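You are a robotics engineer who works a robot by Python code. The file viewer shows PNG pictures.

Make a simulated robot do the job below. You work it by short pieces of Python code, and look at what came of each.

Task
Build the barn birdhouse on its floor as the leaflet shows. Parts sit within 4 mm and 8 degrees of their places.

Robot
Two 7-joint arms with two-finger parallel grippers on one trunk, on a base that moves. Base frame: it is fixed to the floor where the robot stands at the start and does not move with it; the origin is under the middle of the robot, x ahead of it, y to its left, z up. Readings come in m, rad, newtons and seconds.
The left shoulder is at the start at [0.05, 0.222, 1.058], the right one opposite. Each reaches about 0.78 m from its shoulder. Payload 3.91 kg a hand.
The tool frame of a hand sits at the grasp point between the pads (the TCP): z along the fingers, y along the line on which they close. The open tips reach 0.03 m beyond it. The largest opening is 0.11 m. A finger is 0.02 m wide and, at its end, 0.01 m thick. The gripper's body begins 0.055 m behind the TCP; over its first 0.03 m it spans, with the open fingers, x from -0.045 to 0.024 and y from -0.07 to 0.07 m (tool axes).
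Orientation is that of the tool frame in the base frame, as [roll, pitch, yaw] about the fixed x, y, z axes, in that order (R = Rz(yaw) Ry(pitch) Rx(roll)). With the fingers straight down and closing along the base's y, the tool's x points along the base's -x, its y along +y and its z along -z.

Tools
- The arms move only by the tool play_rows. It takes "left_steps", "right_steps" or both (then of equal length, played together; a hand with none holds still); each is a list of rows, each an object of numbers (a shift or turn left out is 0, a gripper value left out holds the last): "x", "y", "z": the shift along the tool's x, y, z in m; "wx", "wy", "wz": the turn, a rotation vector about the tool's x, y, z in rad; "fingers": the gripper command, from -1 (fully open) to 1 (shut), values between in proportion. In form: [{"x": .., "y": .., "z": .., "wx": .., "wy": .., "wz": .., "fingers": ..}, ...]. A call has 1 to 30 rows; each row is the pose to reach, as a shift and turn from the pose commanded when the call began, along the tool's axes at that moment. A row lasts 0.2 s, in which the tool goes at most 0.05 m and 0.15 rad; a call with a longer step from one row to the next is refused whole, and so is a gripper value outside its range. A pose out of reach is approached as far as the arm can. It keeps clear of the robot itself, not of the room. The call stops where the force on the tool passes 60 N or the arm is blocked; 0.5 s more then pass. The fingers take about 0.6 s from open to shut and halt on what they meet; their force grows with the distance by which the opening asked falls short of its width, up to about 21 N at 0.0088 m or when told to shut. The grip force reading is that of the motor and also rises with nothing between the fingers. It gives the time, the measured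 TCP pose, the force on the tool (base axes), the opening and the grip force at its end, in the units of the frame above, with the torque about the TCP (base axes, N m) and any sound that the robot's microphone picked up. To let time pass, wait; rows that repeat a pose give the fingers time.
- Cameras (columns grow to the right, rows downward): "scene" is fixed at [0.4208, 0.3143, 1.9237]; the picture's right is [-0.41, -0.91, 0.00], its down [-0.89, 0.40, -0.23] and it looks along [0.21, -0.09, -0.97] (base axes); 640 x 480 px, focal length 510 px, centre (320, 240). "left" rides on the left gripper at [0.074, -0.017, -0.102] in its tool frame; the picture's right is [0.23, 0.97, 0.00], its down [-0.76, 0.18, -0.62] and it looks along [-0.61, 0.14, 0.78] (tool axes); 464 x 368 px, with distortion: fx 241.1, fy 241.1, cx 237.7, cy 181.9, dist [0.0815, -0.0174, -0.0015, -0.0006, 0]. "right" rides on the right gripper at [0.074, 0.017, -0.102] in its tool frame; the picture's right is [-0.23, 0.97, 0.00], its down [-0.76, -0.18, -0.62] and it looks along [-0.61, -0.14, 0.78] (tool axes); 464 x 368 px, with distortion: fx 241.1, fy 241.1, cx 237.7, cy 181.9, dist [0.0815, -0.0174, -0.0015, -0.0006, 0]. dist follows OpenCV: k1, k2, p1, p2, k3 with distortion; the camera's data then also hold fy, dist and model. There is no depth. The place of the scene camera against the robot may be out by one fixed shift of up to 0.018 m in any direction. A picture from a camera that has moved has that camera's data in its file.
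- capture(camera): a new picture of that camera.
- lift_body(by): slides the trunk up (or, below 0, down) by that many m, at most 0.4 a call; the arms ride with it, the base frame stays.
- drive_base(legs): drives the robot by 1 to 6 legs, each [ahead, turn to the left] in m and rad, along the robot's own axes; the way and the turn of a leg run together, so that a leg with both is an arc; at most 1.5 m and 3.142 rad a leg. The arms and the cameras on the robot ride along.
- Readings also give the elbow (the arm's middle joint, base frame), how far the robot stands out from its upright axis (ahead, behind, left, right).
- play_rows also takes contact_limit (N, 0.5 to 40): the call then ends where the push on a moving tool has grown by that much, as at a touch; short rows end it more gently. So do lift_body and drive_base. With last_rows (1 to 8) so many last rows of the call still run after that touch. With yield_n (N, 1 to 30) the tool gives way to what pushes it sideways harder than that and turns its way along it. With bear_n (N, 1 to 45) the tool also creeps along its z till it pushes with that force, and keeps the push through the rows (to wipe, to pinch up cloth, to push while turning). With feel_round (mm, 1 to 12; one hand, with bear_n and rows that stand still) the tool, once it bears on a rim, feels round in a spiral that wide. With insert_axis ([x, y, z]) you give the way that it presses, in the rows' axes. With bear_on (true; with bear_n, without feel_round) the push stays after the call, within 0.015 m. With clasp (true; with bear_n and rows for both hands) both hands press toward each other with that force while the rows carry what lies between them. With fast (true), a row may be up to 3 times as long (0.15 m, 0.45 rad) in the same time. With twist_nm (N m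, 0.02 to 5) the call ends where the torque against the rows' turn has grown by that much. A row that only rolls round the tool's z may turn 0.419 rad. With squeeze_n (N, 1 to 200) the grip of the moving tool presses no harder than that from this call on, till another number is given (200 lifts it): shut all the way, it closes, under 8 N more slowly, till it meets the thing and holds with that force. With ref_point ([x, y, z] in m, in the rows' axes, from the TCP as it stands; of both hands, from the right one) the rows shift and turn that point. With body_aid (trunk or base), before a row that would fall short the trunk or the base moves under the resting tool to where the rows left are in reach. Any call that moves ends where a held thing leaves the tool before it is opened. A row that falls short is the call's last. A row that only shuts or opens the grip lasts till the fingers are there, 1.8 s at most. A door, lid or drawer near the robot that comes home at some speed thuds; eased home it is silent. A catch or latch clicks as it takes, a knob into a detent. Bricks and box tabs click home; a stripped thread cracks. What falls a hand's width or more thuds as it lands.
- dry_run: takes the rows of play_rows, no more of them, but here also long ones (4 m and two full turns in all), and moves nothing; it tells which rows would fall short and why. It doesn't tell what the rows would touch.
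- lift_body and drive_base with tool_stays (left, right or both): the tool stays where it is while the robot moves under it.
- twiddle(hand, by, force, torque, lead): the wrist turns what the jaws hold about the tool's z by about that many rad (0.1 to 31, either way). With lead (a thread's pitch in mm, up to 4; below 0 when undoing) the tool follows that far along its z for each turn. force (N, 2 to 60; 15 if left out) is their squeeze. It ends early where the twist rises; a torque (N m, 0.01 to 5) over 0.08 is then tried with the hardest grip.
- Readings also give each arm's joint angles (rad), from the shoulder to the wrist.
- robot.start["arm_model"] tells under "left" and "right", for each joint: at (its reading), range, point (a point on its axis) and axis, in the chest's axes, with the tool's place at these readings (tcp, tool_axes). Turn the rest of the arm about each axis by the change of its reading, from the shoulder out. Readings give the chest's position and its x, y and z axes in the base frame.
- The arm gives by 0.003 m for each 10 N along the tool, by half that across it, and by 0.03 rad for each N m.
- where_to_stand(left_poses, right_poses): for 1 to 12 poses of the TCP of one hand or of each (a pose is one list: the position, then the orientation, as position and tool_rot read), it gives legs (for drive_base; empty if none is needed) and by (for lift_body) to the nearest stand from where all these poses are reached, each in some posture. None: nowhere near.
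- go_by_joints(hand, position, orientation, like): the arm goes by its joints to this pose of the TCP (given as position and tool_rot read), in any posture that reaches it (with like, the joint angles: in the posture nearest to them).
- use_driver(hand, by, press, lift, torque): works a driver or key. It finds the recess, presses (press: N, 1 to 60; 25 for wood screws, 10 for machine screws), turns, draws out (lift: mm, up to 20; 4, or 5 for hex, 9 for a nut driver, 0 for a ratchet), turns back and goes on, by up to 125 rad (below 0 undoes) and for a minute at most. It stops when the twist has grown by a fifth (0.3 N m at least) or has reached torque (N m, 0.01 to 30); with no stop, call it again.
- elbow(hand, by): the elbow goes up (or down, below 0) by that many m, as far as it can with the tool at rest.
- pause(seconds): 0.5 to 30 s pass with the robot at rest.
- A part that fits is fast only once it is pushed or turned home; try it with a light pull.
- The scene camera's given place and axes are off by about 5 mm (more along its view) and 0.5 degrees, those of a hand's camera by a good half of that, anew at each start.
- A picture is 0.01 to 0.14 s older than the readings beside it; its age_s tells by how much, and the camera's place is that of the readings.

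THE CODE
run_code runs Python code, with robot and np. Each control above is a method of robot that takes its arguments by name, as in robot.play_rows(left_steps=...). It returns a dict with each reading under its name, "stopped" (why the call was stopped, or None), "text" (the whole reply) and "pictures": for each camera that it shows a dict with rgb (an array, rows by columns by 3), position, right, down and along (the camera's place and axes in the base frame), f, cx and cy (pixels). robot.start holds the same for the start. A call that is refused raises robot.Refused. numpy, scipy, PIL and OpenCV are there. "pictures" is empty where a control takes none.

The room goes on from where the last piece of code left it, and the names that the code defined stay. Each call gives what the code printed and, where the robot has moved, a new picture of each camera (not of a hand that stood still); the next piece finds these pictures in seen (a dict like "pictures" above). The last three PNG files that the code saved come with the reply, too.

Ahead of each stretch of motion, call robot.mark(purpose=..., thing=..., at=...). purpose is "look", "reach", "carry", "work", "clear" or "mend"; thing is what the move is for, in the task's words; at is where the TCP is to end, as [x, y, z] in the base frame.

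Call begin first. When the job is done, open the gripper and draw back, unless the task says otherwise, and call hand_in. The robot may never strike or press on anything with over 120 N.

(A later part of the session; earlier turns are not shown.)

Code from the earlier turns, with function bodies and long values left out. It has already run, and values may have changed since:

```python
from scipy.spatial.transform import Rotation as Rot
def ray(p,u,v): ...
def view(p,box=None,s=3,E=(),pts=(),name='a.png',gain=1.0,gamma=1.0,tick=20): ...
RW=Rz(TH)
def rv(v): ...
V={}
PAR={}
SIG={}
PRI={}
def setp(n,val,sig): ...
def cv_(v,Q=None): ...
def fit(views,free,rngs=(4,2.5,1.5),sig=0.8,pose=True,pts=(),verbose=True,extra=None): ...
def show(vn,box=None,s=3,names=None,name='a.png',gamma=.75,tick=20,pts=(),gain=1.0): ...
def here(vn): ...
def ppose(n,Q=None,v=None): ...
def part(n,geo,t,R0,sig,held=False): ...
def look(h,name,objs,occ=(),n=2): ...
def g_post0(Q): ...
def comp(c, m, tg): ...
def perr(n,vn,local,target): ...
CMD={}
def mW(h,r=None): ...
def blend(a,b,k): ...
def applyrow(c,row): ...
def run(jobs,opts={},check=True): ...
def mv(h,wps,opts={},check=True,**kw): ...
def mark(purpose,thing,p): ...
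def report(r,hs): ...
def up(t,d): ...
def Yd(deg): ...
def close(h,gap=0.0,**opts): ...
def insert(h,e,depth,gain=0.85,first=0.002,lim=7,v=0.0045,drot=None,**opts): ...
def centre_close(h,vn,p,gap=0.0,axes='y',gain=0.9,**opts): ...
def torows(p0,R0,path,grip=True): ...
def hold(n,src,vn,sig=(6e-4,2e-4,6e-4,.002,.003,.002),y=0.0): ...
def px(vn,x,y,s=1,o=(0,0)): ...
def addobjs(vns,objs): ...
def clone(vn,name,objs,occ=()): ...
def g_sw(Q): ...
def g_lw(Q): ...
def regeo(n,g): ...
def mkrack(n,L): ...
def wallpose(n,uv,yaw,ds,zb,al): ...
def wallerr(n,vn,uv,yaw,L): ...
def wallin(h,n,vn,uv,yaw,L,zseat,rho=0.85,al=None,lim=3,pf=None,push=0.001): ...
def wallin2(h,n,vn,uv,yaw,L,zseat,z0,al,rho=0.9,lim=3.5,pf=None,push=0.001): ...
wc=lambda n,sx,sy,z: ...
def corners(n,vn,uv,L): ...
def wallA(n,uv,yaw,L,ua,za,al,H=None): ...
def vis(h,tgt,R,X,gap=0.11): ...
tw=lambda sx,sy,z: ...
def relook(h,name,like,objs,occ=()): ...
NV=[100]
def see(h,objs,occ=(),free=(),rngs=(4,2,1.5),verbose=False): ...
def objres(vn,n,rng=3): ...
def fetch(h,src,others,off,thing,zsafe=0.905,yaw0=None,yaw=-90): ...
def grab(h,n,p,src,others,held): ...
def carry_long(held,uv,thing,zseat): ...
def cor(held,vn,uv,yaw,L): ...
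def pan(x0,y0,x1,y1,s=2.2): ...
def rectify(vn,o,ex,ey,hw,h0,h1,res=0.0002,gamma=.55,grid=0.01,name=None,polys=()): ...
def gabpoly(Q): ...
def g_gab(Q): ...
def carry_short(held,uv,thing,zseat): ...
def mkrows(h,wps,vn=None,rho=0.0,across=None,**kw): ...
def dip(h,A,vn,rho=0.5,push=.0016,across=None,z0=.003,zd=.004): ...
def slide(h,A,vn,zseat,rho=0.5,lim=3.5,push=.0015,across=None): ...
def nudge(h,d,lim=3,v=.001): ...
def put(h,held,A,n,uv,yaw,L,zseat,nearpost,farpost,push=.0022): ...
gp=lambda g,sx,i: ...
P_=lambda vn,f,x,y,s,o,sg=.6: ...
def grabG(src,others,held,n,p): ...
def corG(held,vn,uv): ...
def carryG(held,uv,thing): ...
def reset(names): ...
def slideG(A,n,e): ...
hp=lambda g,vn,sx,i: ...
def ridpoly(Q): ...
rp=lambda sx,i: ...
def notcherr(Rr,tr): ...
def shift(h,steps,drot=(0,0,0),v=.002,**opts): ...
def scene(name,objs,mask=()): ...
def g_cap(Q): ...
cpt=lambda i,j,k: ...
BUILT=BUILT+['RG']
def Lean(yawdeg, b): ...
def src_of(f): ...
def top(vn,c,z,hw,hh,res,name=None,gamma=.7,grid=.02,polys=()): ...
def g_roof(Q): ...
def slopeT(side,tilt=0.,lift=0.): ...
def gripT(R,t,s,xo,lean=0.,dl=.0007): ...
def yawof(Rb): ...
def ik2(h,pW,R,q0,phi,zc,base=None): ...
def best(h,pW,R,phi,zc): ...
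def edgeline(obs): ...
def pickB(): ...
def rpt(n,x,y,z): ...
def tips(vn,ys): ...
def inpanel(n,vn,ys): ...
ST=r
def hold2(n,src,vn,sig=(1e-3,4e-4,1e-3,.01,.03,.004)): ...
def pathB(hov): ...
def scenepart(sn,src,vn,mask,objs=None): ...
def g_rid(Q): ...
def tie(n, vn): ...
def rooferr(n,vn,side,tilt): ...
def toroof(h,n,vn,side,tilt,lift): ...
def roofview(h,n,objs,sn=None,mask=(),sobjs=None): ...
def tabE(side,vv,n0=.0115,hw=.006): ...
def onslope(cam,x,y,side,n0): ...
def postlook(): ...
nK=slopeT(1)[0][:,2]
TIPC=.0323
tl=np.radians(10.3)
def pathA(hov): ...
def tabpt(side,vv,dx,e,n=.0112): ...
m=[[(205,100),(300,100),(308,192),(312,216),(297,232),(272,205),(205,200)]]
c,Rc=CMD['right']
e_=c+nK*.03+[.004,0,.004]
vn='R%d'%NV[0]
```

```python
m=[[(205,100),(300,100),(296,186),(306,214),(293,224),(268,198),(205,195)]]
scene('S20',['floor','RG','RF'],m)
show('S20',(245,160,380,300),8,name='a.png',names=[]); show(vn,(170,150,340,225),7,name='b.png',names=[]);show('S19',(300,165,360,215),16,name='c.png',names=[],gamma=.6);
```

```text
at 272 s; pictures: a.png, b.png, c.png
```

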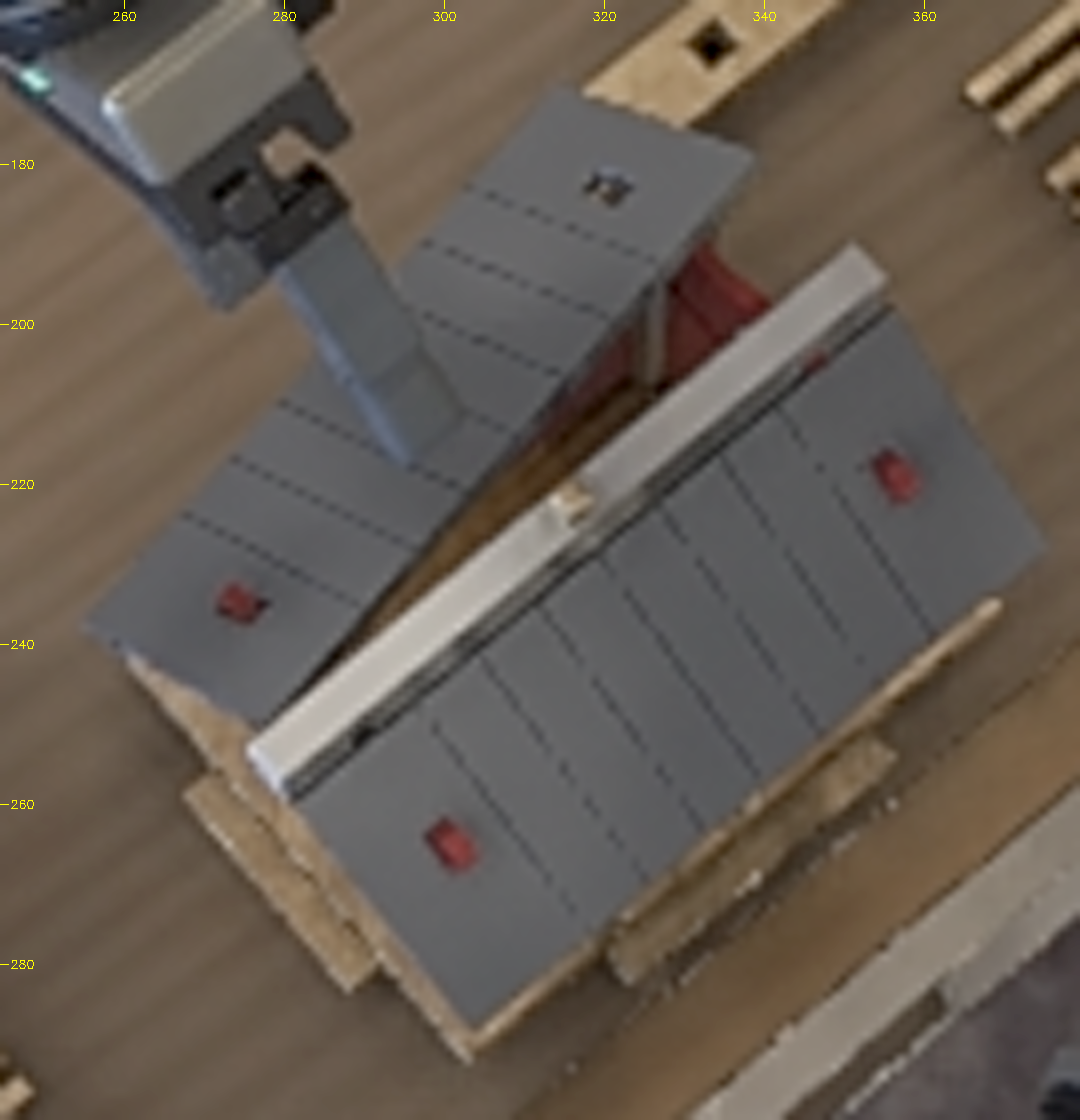

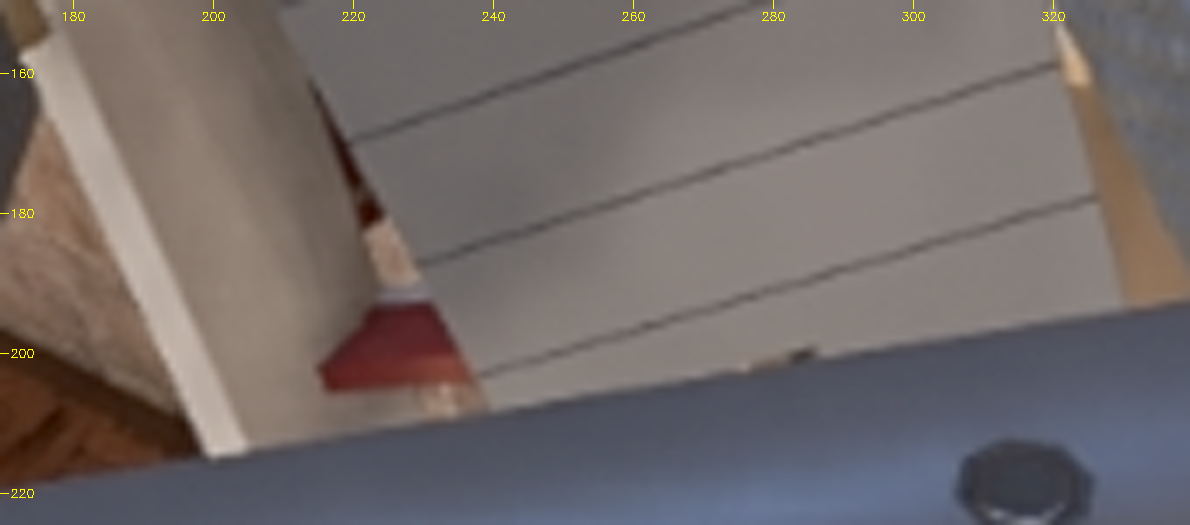

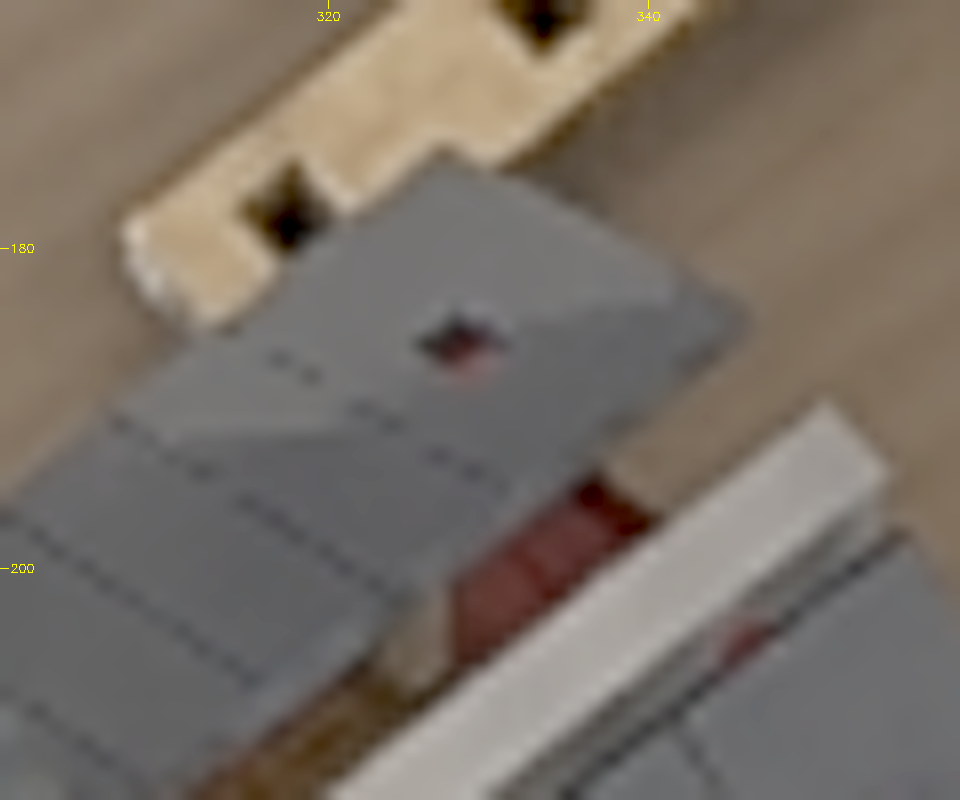

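```python
Rs,ts=slopeT(1); Rg=Rs@rv([0,.07,.16]); part('RK',g_roof,ts+Rs@[.075,0,0]-Rg@[.075,0,0],Rg,[.004,.004,.004,.1,.1,.1])
o=(245,160)
pts=[P_('S20',rpt('RK',-.1,-.0454,.005),562,88,8,o),P_('S20',rpt('RK',-.1,.0367,.005),755,150,8,o),P_('S20',rpt('RK',.1,-.0454,.005),80,630,8,o),P_('S20',rpt('RK',-.075,0,.005),607,188,8,o),
     P_(vn,rpt('RK',-.071,-.0074,.005),816,347,7,(170,150)),P_(vn,rpt('RK',-.06,.0367,.005),475,377,7,(170,150)),P_(vn,rpt('RK',-.06,-.0454,.005),1097,197,7,(170,150)),
     P_(vn,rpt('RK',.06,.0367,.005),346,241,3.2,(60,0)),P_(vn,rpt('RK',.06,-.0454,.005),728,56,3.2,(60,0))]
setp('v_'+vn,[.0012,-.0003,-.0006,0,0,0],[.0007]*3+[.002]*3)
V['S20']['objs']=['floor','RG','RF','RK']
fit([vn,'S20'],['RK'],rngs=(0,),pts=pts,verbose=1)
for k in('RG','RF'): PRI[k]=PAR[k].copy(); SIG[k][:]=[.002,.001,.001,.005,.05,.015]
old={k:PAR[k].copy() for k in('RG','RF')}
V[vn]['objs']=['floor','BL','WB1','RG','RK']; V[vn]['occ']=[o for o in BUILT if o not in V[vn]['objs']]
fit([vn,'S20'],['RK','RG','RF'],rngs=(5,3,2,1.5),verbose=2); rooferr('RK',vn,1,0); rooferr('RF',vn,-1,0)
print({k:((PAR[k]-old[k])*1000).round(1) for k in old})
show('S20',(245,160,380,300),8,name='a.png'); show(vn,(60,0,420,230),3.2,name='b.png');
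```

```text
{}
  RK [ 37.7  11.1 878.7   6.7  52.4  19.2] +- [ 0.5  0.5  0.8  6.7 13.   4.7]
{'R169': (403, 0.09), 'S20': (180, 0.14)}
  RK [ 38.   10.7 878.9  17.6  38.5  13.8] +- [0.2 0.2 0.4 3.5 9.2 2.7]
  RG [-13.6   9.  888.4   1.1  -2.5   2.3] +- [0.4 0.3 0.4 2.7 8.8 4.1]
  RF [-51.7   8.4 880.9  -0.6  -2.5  -0. ] +- [ 0.6  0.2  0.9  4.7 30.3  5.5]
  v_R169 [ 1.2 -0.5 -1.1  0.  -0.3  0. ] +- [0.3 0.2 0.5 1.7 1.7 1.7]
hole errs (x,e,n) [[3.4, -24.5, 8.2], [0.6, 2.9, -0.3]] rot [ 37.1  60.5 182.7]
hole errs (x,e,n) [[0.2, -4.6, 2.1], [0.2, -4.6, 2.1]] rot [ 0.8 -0.5  0.3]
{'RG': array([-3.8,  0.2,  0.7,  1.5,  7.7,  6.8]), 'RF': array([-3.4, -0.3, -0.6,  1. , -3.7,  9.7])}
at 272 s; pictures: a.png, b.png
```

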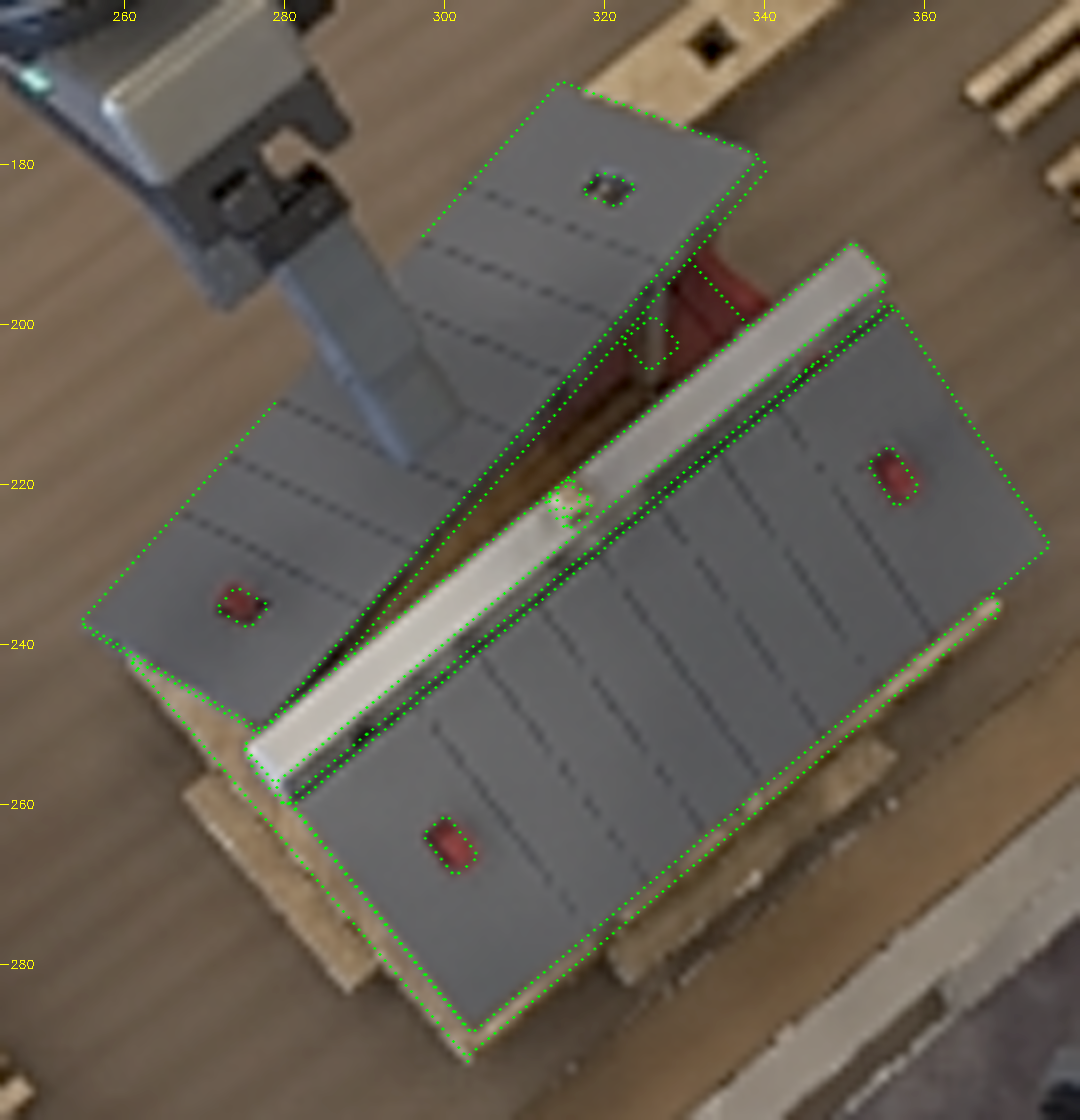

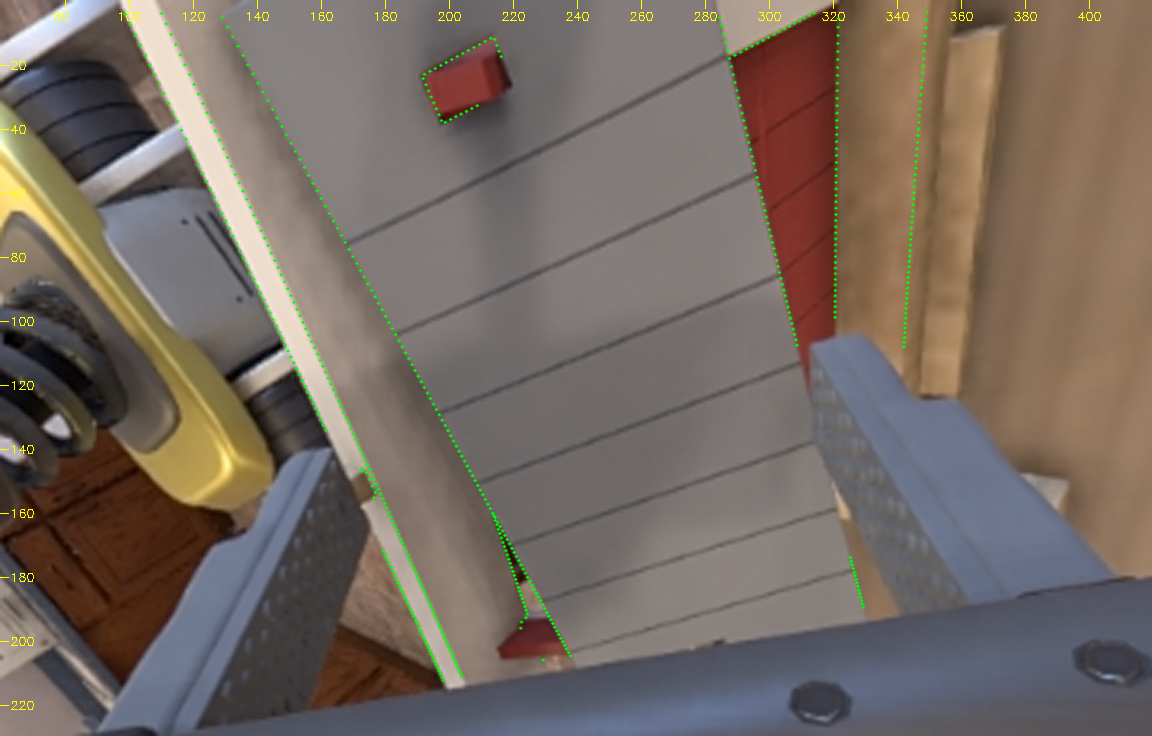

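```python
for g_ in('GL','GR'): PAR[g_][0]=-.0136; PRI[g_]=PAR[g_].copy(); SIG[g_][:]=[.002,.001,.0007,.015,.02,.01]
Rs,ts=slopeT(1); Rk,tk=ppose('RK'); piv=tk+Rk@[.075,0,0]
ang=Rot.from_matrix(Rs.T@Rk).as_rotvec()[2]; print('angle',np.degrees(ang))
edge=tk+Rk@[-.068,-.0454,0]; es=(edge-ts)@Rs; print('edge in slope',es*1000,'pivot',(piv-ts)@Rs*1000)
GP=.012
def pushpose(a,back=0.,n=-.001,dx=0.):
    "tool for the panel turned to angle a about the left tab"
    Rr=Rs@rv([0,0,a]); pv=(piv-ts)@Rs; pv[2]=0; pv[0]+=dx
    Rt=Rr@np.diag([1,-1,-1.]); tipc=ts+Rs@pv+Rr@np.array([-.143,-.0454-back-GP/2-.010,n])
    return tipc-Rt[:,2]*TIPC,RW@Rt
p0,R0_=pushpose(ang,.007); print(p0,yawof(R0_))
job=mkrows('right',[(pushpose(ang,.012,.035)[0],R0_,GP),(p0,R0_)],v=[.03,.012],rad=.012)
for row,g in zip(*job):
    p,R=applyrow(CMD['right'],row); print(p.round(3),[((p+R@[0,y,TIPC]-ts)@Rs*1000).round(0) for y in(-g/2-.01,g/2+.01)])
print(robot.dry_run(right_steps=job[0])['text'])
```

```text
angle 10.469994118487572
edge in slope [-56.5333 -67.8538   5.9073] pivot [75.6334  2.8837 -0.2846]
[ 0.1188 -0.0438  0.8553] -81.34330481272997
[0.086 0.018 0.928] [array([ 8., 29., 42.]), array([ 11., -69.,  36.])]
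[0.103 0.    0.914] [array([-11.,  -3.,  39.]), array([ -5., -81.,  36.])]
[ 0.119 -0.017  0.901] [array([-30., -34.,  37.]), array([-22., -93.,  36.])]
[ 0.136 -0.035  0.888] [array([-47., -66.,  36.]), array([ -41., -106.,   35.])]
[ 0.137 -0.043  0.875] [array([-55., -78.,  26.]), array([ -49., -110.,   26.])]
[ 0.129 -0.043  0.867] [array([-55., -77.,  14.]), array([ -49., -108.,   14.])]
[ 0.122 -0.044  0.859] [array([-55., -75.,   3.]), array([ -50., -107.,    3.])]
[ 0.119 -0.044  0.855] [array([-55., -75.,  -1.]), array([ -50., -106.,   -1.])]
every row is in reach
at 272 s; pictures: scene
```

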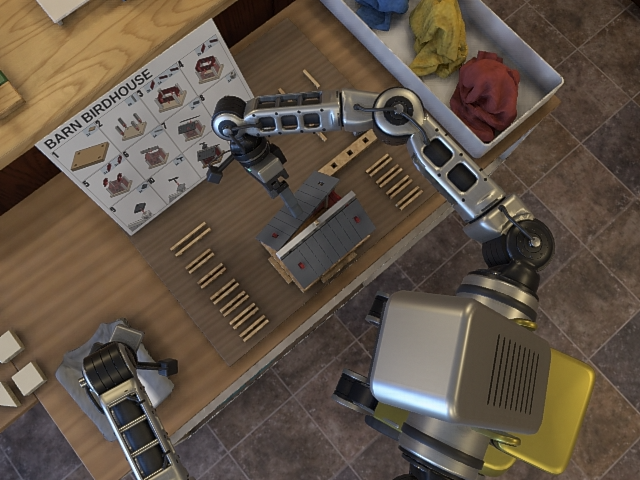

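```python
mark('mend','roof panel',pushpose(0)[0])
run({'right':job},check=False)
def mendlook(sn,mask,free=('RK',),objs=('floor','WB1','BR','RG','RK')):
    NV[0]+=1; vn='R%d'%NV[0]; look('right',vn,list(objs),[o for o in BUILT if o not in objs],n=4); setp('v_'+vn,[.0012,-.0005,-.0007,0,0,0],[.001]*3+[.002]*3)
    scene(sn,['floor','RG','RF','RK'],mask); V[sn]['occ']=['WB1','WB2','BR','BL','GL','GR']
    return vn
m=[[(230,90),(320,90),(312,170),(316,186),(308,198),(285,185),(230,180)]]
vn=mendlook('S21',m); fit([vn,'S21'],['RK','RG','RF'],rngs=(3,2,1.5),verbose=2); rooferr('RK',vn,1,0)
t_,R_=here(vn); print('finger',((t_+R_@[0,-GP/2-.01,TIPC]-ts)@Rs*1000).round(1))
show(vn,(0,0,330,240),3.4,name='a.png'); show('S21',(245,140,380,300),6,name='b.png');
```

```text
right t 273.9 W [117.9 -43.  855.3] yaw -81.6 F [-1.1 -0.2 -1.5] gap 0.0123 0.0 q [ 1.56  0.57 -1.85  0.87 -0.99  1.82 -1.03]
   err [-0.9  0.8 -0. ] [-2.2  1.9 -3.6] rows 8
{'R170': (317, 0.15), 'S21': (169, 0.14)}
  RK [ 38.   10.6 878.3  17.7  29.7  18.6] +- [0.2 0.3 0.3 3.  5.8 3.3]
  RG [-13.1   8.9 888.3  -0.9 -19.    3.1] +- [ 0.6  0.3  0.5  4.7 19.4  4.5]
  RF [-51.1   8.4 880.9  -0.1   3.6   1.8] +- [ 0.6  0.2  0.9  4.7 31.8  6. ]
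  v_R170 [ 0.3 -0.7 -1.1  0.3  0.1  0.4] +- [0.3 0.3 0.5 1.5 1.8 1.7]
hole errs (x,e,n) [[3.4, -25.1, 8.1], [0.5, 2.8, -1.0]] rot [ 28.4  63.9 186.4]
finger [-55.5 -75.   -1.8]
at 274 s; pictures: scene, right, a.png, b.png
```

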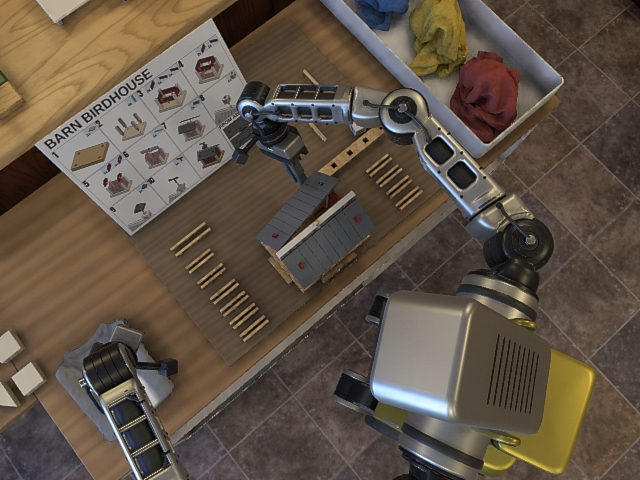

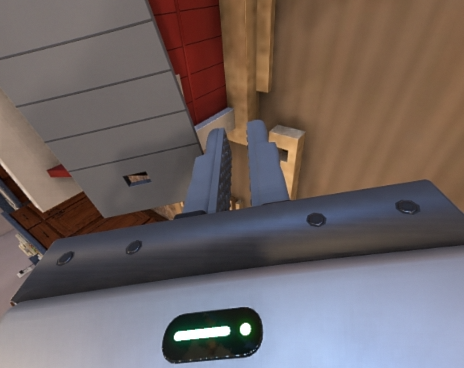

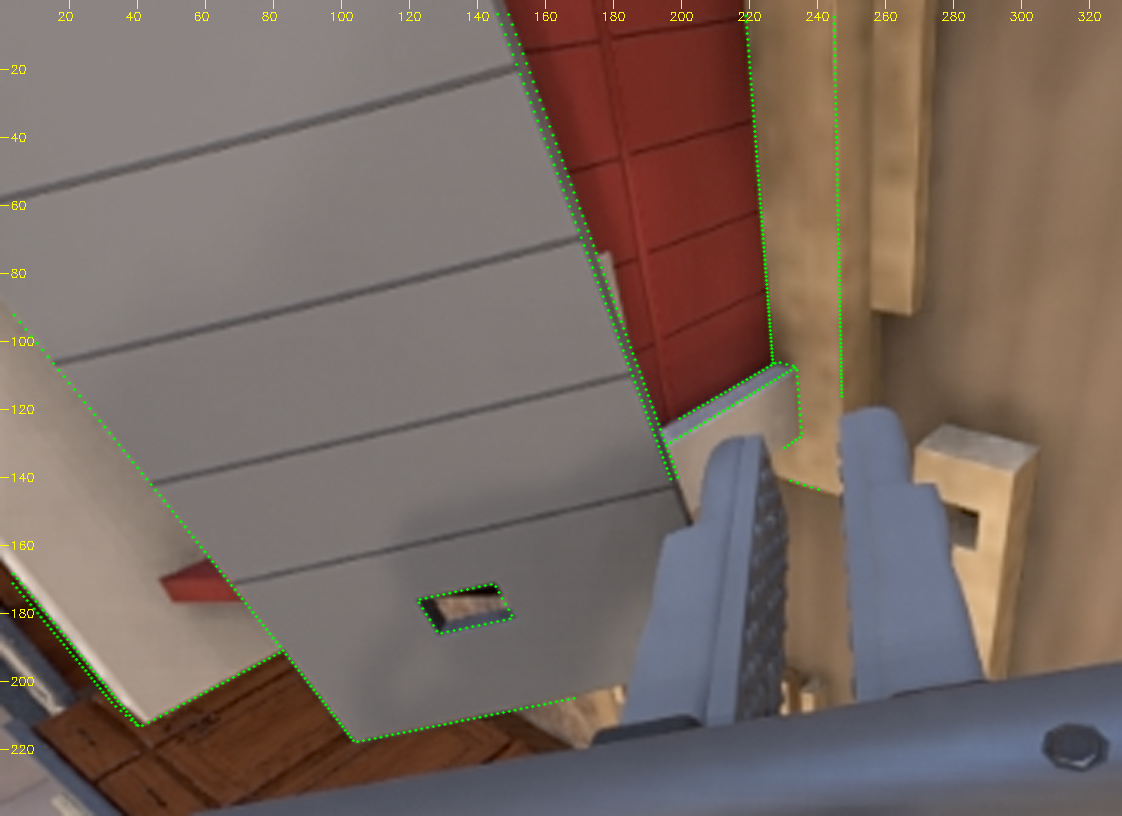

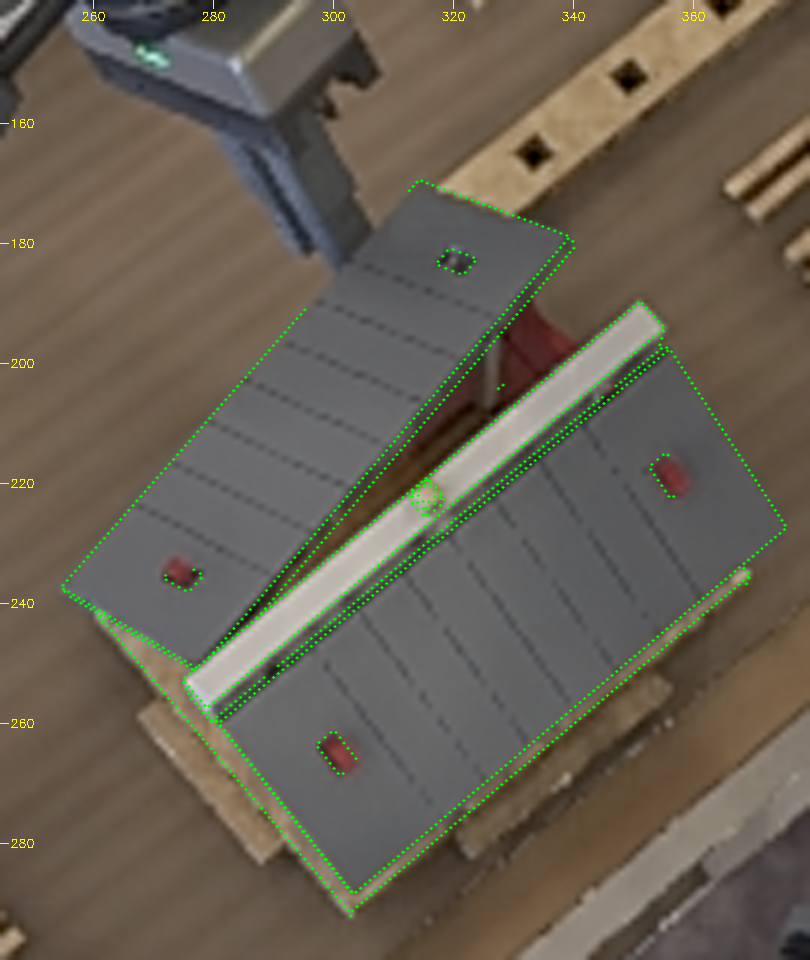

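```python
c,Rc=CMD['right']; t_,R_=here(vn); co=c-t_
def pp_(a,**k): p,R=pushpose(a,**k); return (p+co,R)
mv('right',[pp_(ang,back=.001),pp_(ang*.66,dx=-.0002),pp_(ang*.4,dx=-.0005),pp_(np.radians(1.5),dx=-.0008)],v=.003,rad=0,ease=False,opts=dict(contact_limit=3))
Rg=Rs@rv([0,.065,np.radians(1.6)]); part('RK',g_roof,piv-Rg@[.075,0,0],Rg,[.003,.003,.003,.06,.06,.04])
m=[[(235,95),(330,95),(322,170),(324,190),(314,202),(290,190),(235,180)]]
vn=mendlook('S22',m); fit([vn,'S22'],['RK','RG','RF'],rngs=(5,3,2,1.5),verbose=2); rooferr('RK',vn,1,0)
t_,R_=here(vn); print('finger',((t_+R_@[0,-GP/2-.01,TIPC]-ts)@Rs*1000).round(1))
show(vn,(0,60,300,240),3.8,name='a.png'); show('S22',(245,140,380,300),6,name='b.png'); show(vn,(110,145,180,195),14,name='c.png',names=[],gamma=.55);
```

```text
right t 276.6 W [ 94.5 -57.6 872.9] yaw -88.8 F [-0.3 -0.9  0. ] gap 0.0122 0.1 q [ 1.66  0.69 -1.93  1.1  -0.93  1.77 -0.79]
   err [-1.5 -0.   0.4] [-0.1 -1.5 -1.4] rows 11
{'R171': (366, 0.15), 'S22': (190, 0.14)}
  RK [ 28.6   9.1 886.5   9.   50.1  -1.3] +- [0.3 0.2 0.4 4.  7.4 4.2]
  RG [  -9.1    8.9  888.8   -2.2 -146.2   -2.8] +- [0.6 0.3 0.4 2.4 8.  8.1]
  RF [-51.8   8.6 881.    0.7   6.4  -4.3] +- [ 0.6  0.2  0.9  4.6 34.   4.4]
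  v_R171 [ 0.8 -1.5 -1.7 -0.4  0.6  0.6] +- [0.3 0.2 0.5 1.4 1.8 1.7]
hole errs (x,e,n) [[0.6, -1.3, 8.9], [0.3, 3.9, 0.6]] rot [49.8 56.1 33.7]
finger [-68.  -47.1  -1.7]
at 277 s; pictures: scene, right, a.png, b.png, c.png
```

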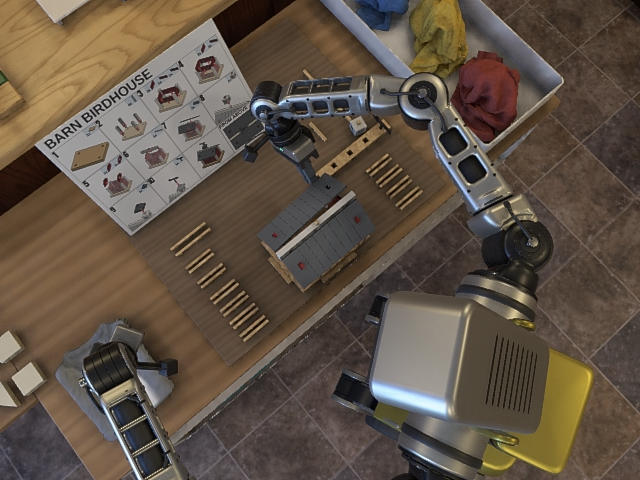

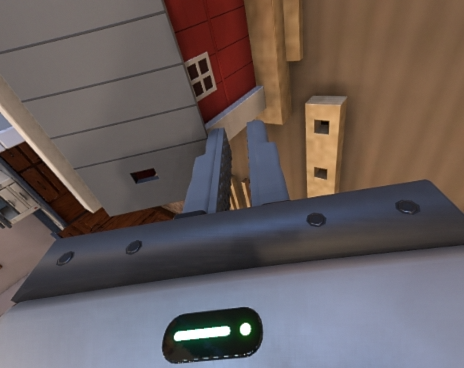

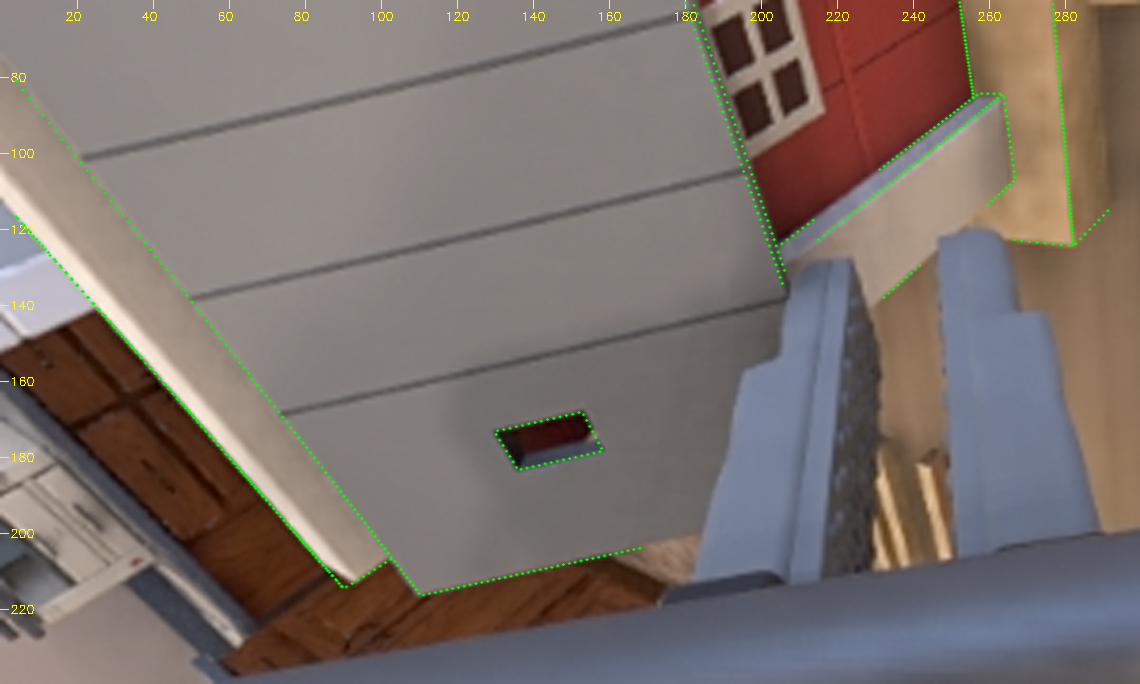

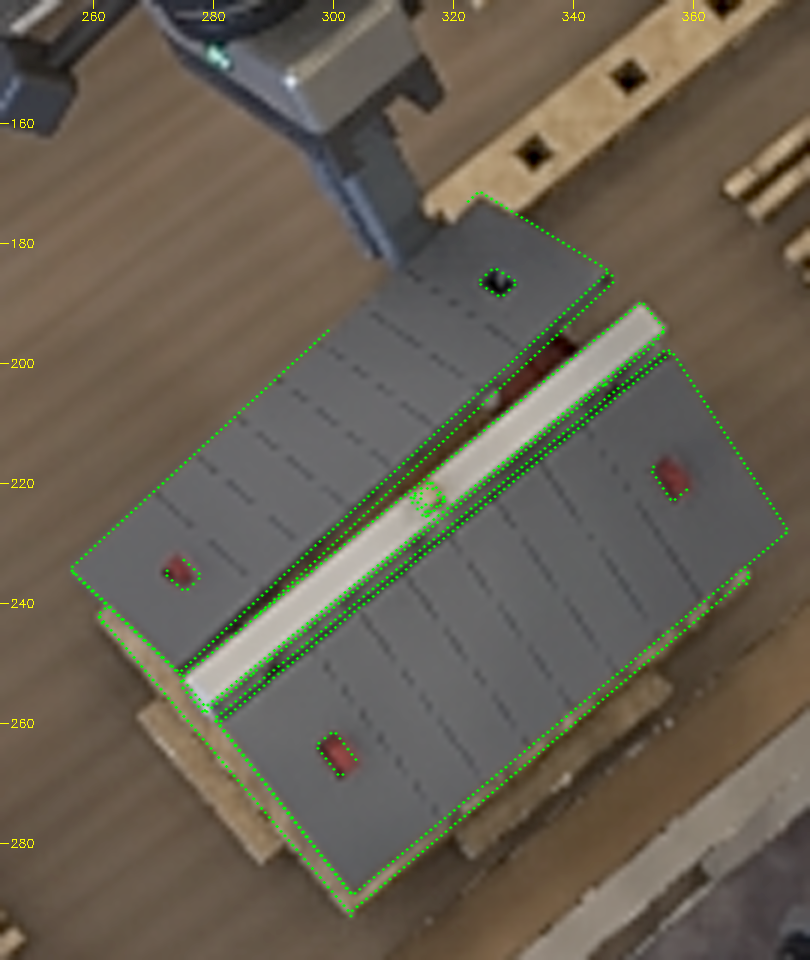

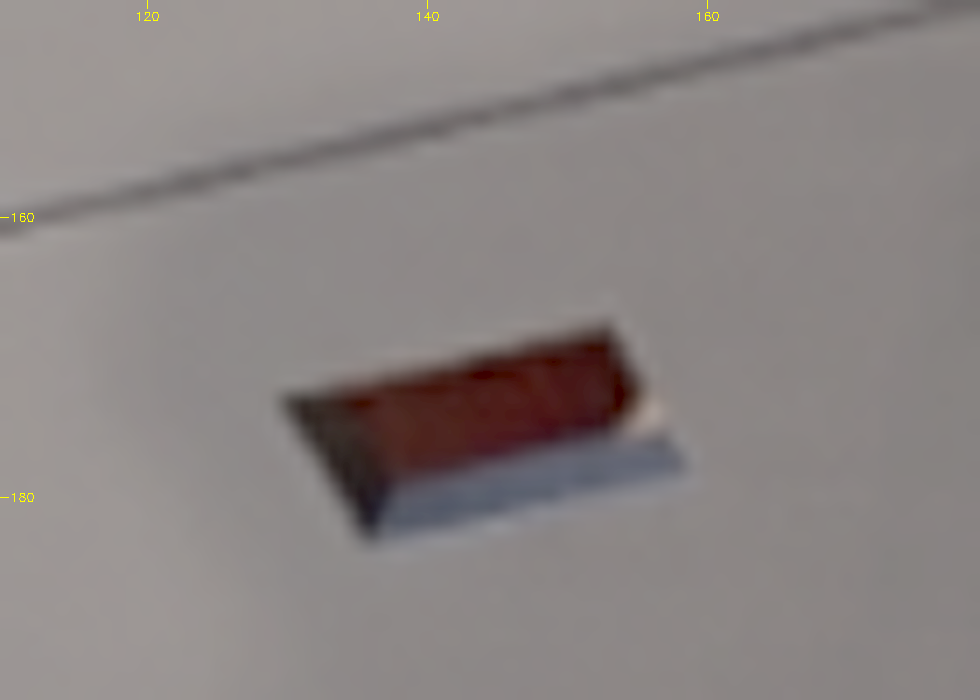

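```python
shift('right',[Rs@np.array([-.0025,.0042,0])],v=.0012,contact_limit=2.5)
vn=mendlook('S23',m); 
show(vn,(0,60,300,240),3.8,name='a.png'); show(vn,(110,145,180,195),14,name='c.png',names=[],gamma=.55);
```

```text
right t 277.8 W [ 93.5 -59.  874.2] yaw -88.7 F [-0.2  0.8  0. ] gap 0.0122 0.0 q [ 1.67  0.7  -1.92  1.12 -0.93  1.77 -0.78]
   err [ 0.9  1.1 -0.7] [ 1.9 -1.5 -0.4] rows 5
at 278 s; pictures: scene, a.png, c.png
```

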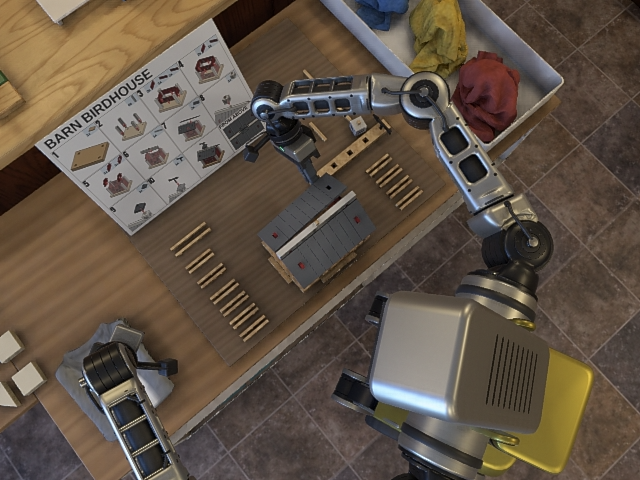

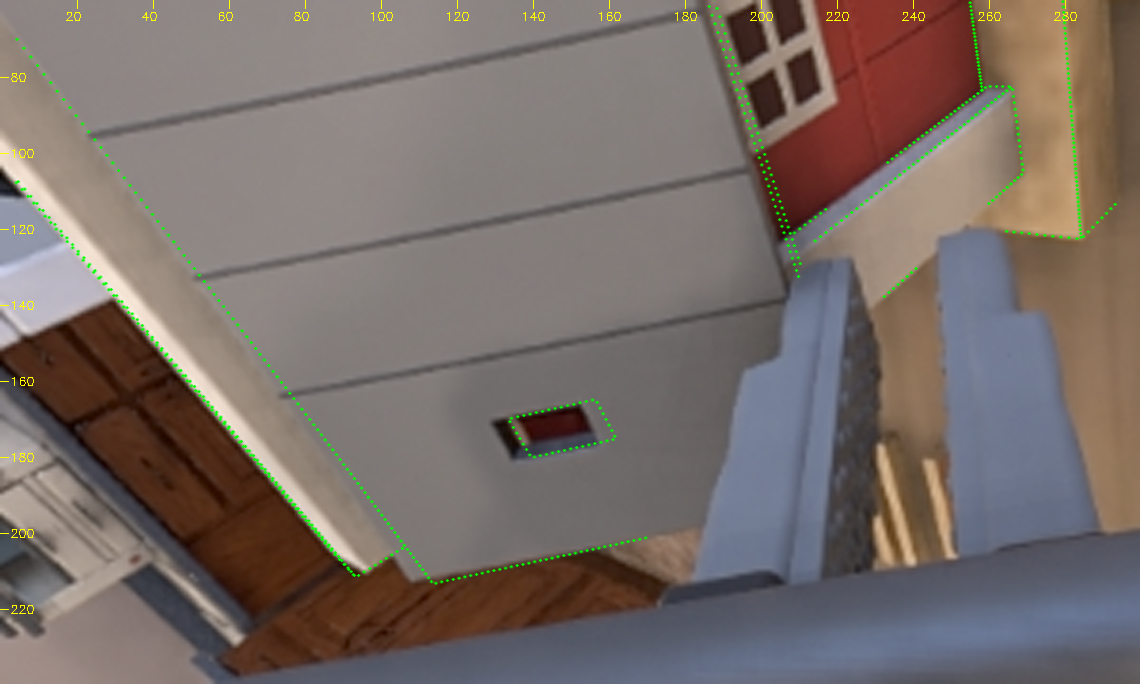

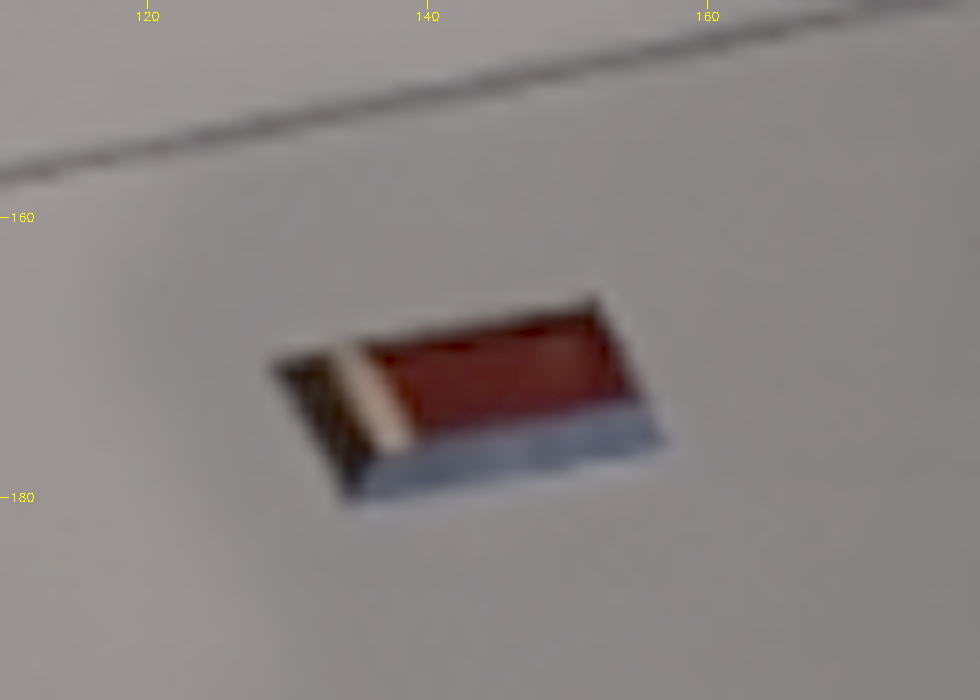

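```python
Rk,tk=ppose('RK'); part('RK',g_roof,tk+Rs@[0,.001,.0005],Rk@rv([.04,0,-.015]),[.003,.003,.003,.08,.04,.04])
SIG['RG'][4]=.1
fit([vn,'S23'],['RK','RG','RF'],rngs=(5,3,2,1.5),verbose=2); rooferr('RK',vn,1,0); rooferr('RF',vn,-1,0)
cam=cv_(V[vn]); Rk,tk=ppose('RK')
def onpanel(vn,x,y,s,o,z):
    a=px(vn,x,y,s,o); cam=a[0]; Rk,tk=ppose('RK'); d=ray(cam,a[1],a[2]); s_=(z-(cam['position']-tk)@Rk[:,2])/(d@Rk[:,2]); return ((cam['position']+s_*d-tk)@Rk*1000).round(1)
print([onpanel(vn,x,y,14,(110,145),0) for x,y in[(365,350),(412,435),(375,455),(642,402),(580,340)]])
show(vn,(0,60,300,240),3.8,name='a.png'); show('S23',(245,140,380,300),6,name='b.png');show('R170',(30,150,110,200),12,name='c.png',names=['GR','RG']);
```

```text
{'R172': (370, 0.14), 'S23': (218, 0.17)}
  RK [ 27.1   8.9 886.8  -3.3 -69.3   0.8] +- [0.3 0.2 0.4 3.6 6.6 3.7]
  RG [-14.9   8.3 887.5  -0.8  33.6   0.2] +- [0.3 0.3 0.4 2.2 8.2 2.9]
  RF [-50.4   8.3 881.   -0.4  26.7 -12.3] +- [ 1.2  0.2  0.9  4.7 38.3  9. ]
  v_R172 [ 0.5 -0.8 -1.   1.1  0.7  0.3] +- [0.3 0.2 0.5 1.4 1.8 1.6]
hole errs (x,e,n) [[0.3, 1.6, 8.7], [0.0, 3.8, -0.4]] rot [20.2 61.  14.2]
hole errs (x,e,n) [[0.3, -2.8, 0.9], [0.3, -4.2, 2.0]] rot [-28.4  -7.4  -9.8]
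[array([-73.8,   6.2,  -0. ]), array([-78.5,   6.2,  -0. ]), array([-79.2,   8.3,  -0. ]), array([-79. ,  -4.8,   0. ]), array([-75.3,  -3.4,  -0. ])]
at 278 s; pictures: a.png, b.png, c.png
```

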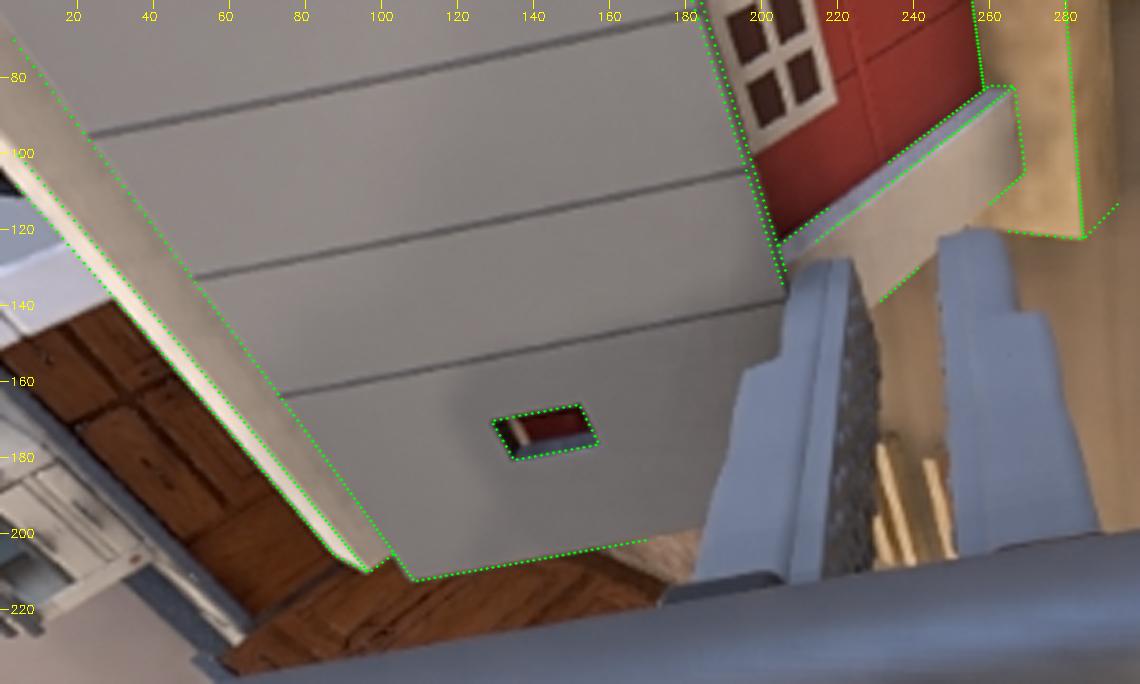

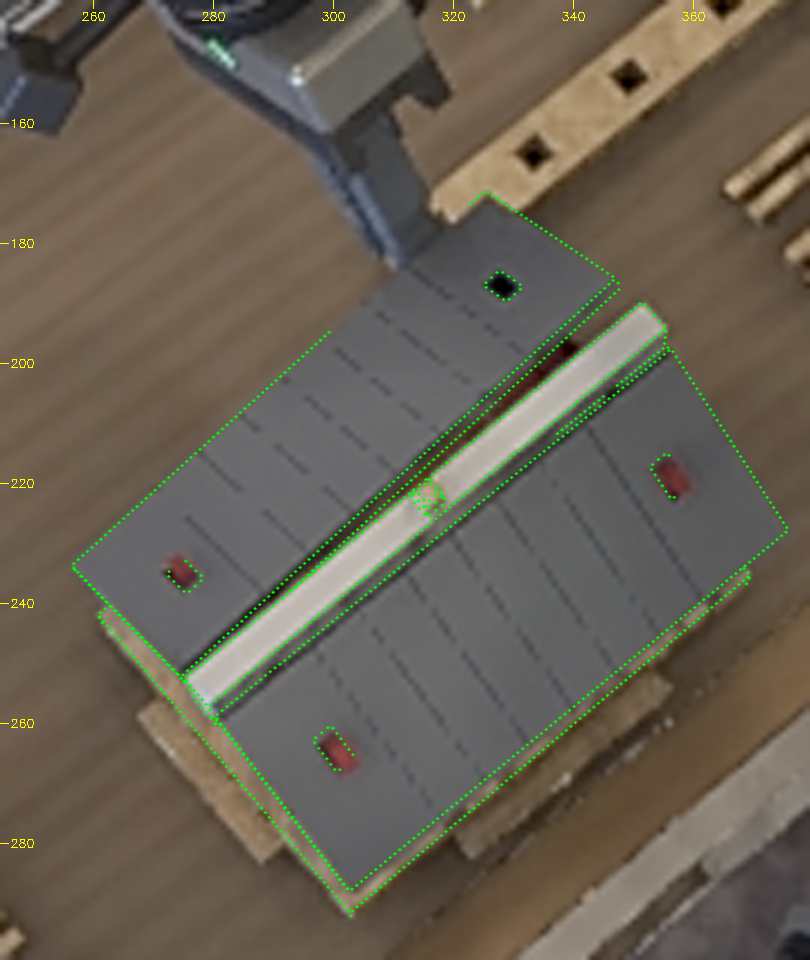

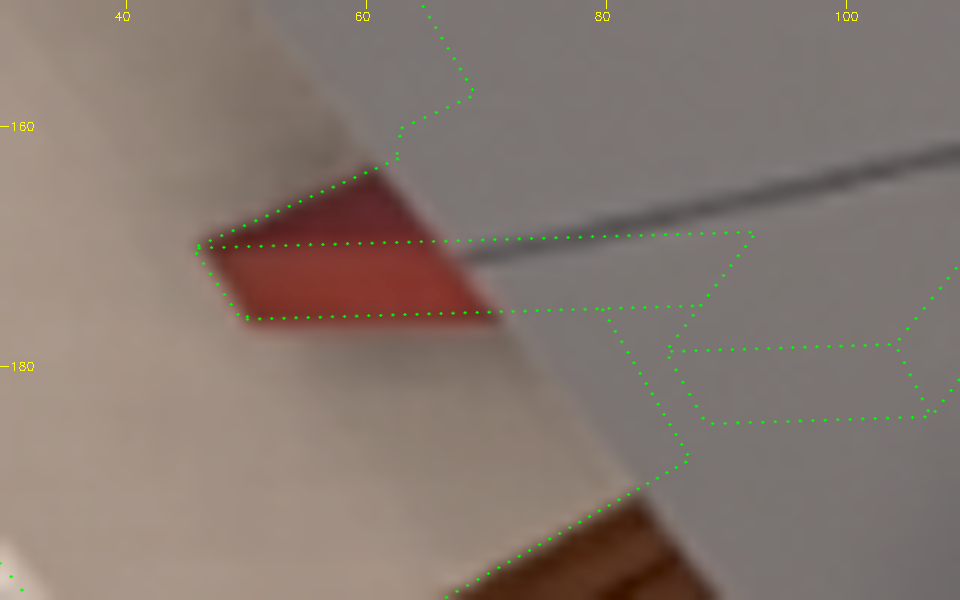

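```python
shift('right',[Rs@np.array([-.003,.0012,0])],v=.001,contact_limit=2.5)
vn=mendlook('S24',m); 
show(vn,(0,60,300,240),3.8,name='a.png'); show(vn,(110,145,180,195),14,name='c.png',names=[],gamma=.55);
```

```text
right t 278.7 W [ 92.5 -63.8 874.4] yaw -88.7 F [ 0.1  0.5 -0.9] gap 0.0122 0.0 q [ 1.67  0.71 -1.93  1.14 -0.93  1.76 -0.78]
   err [ 0.9 -0.7 -1.2] [-0.  -2.5 -0.4] rows 4
at 279 s; pictures: scene, right, a.png, c.png
```

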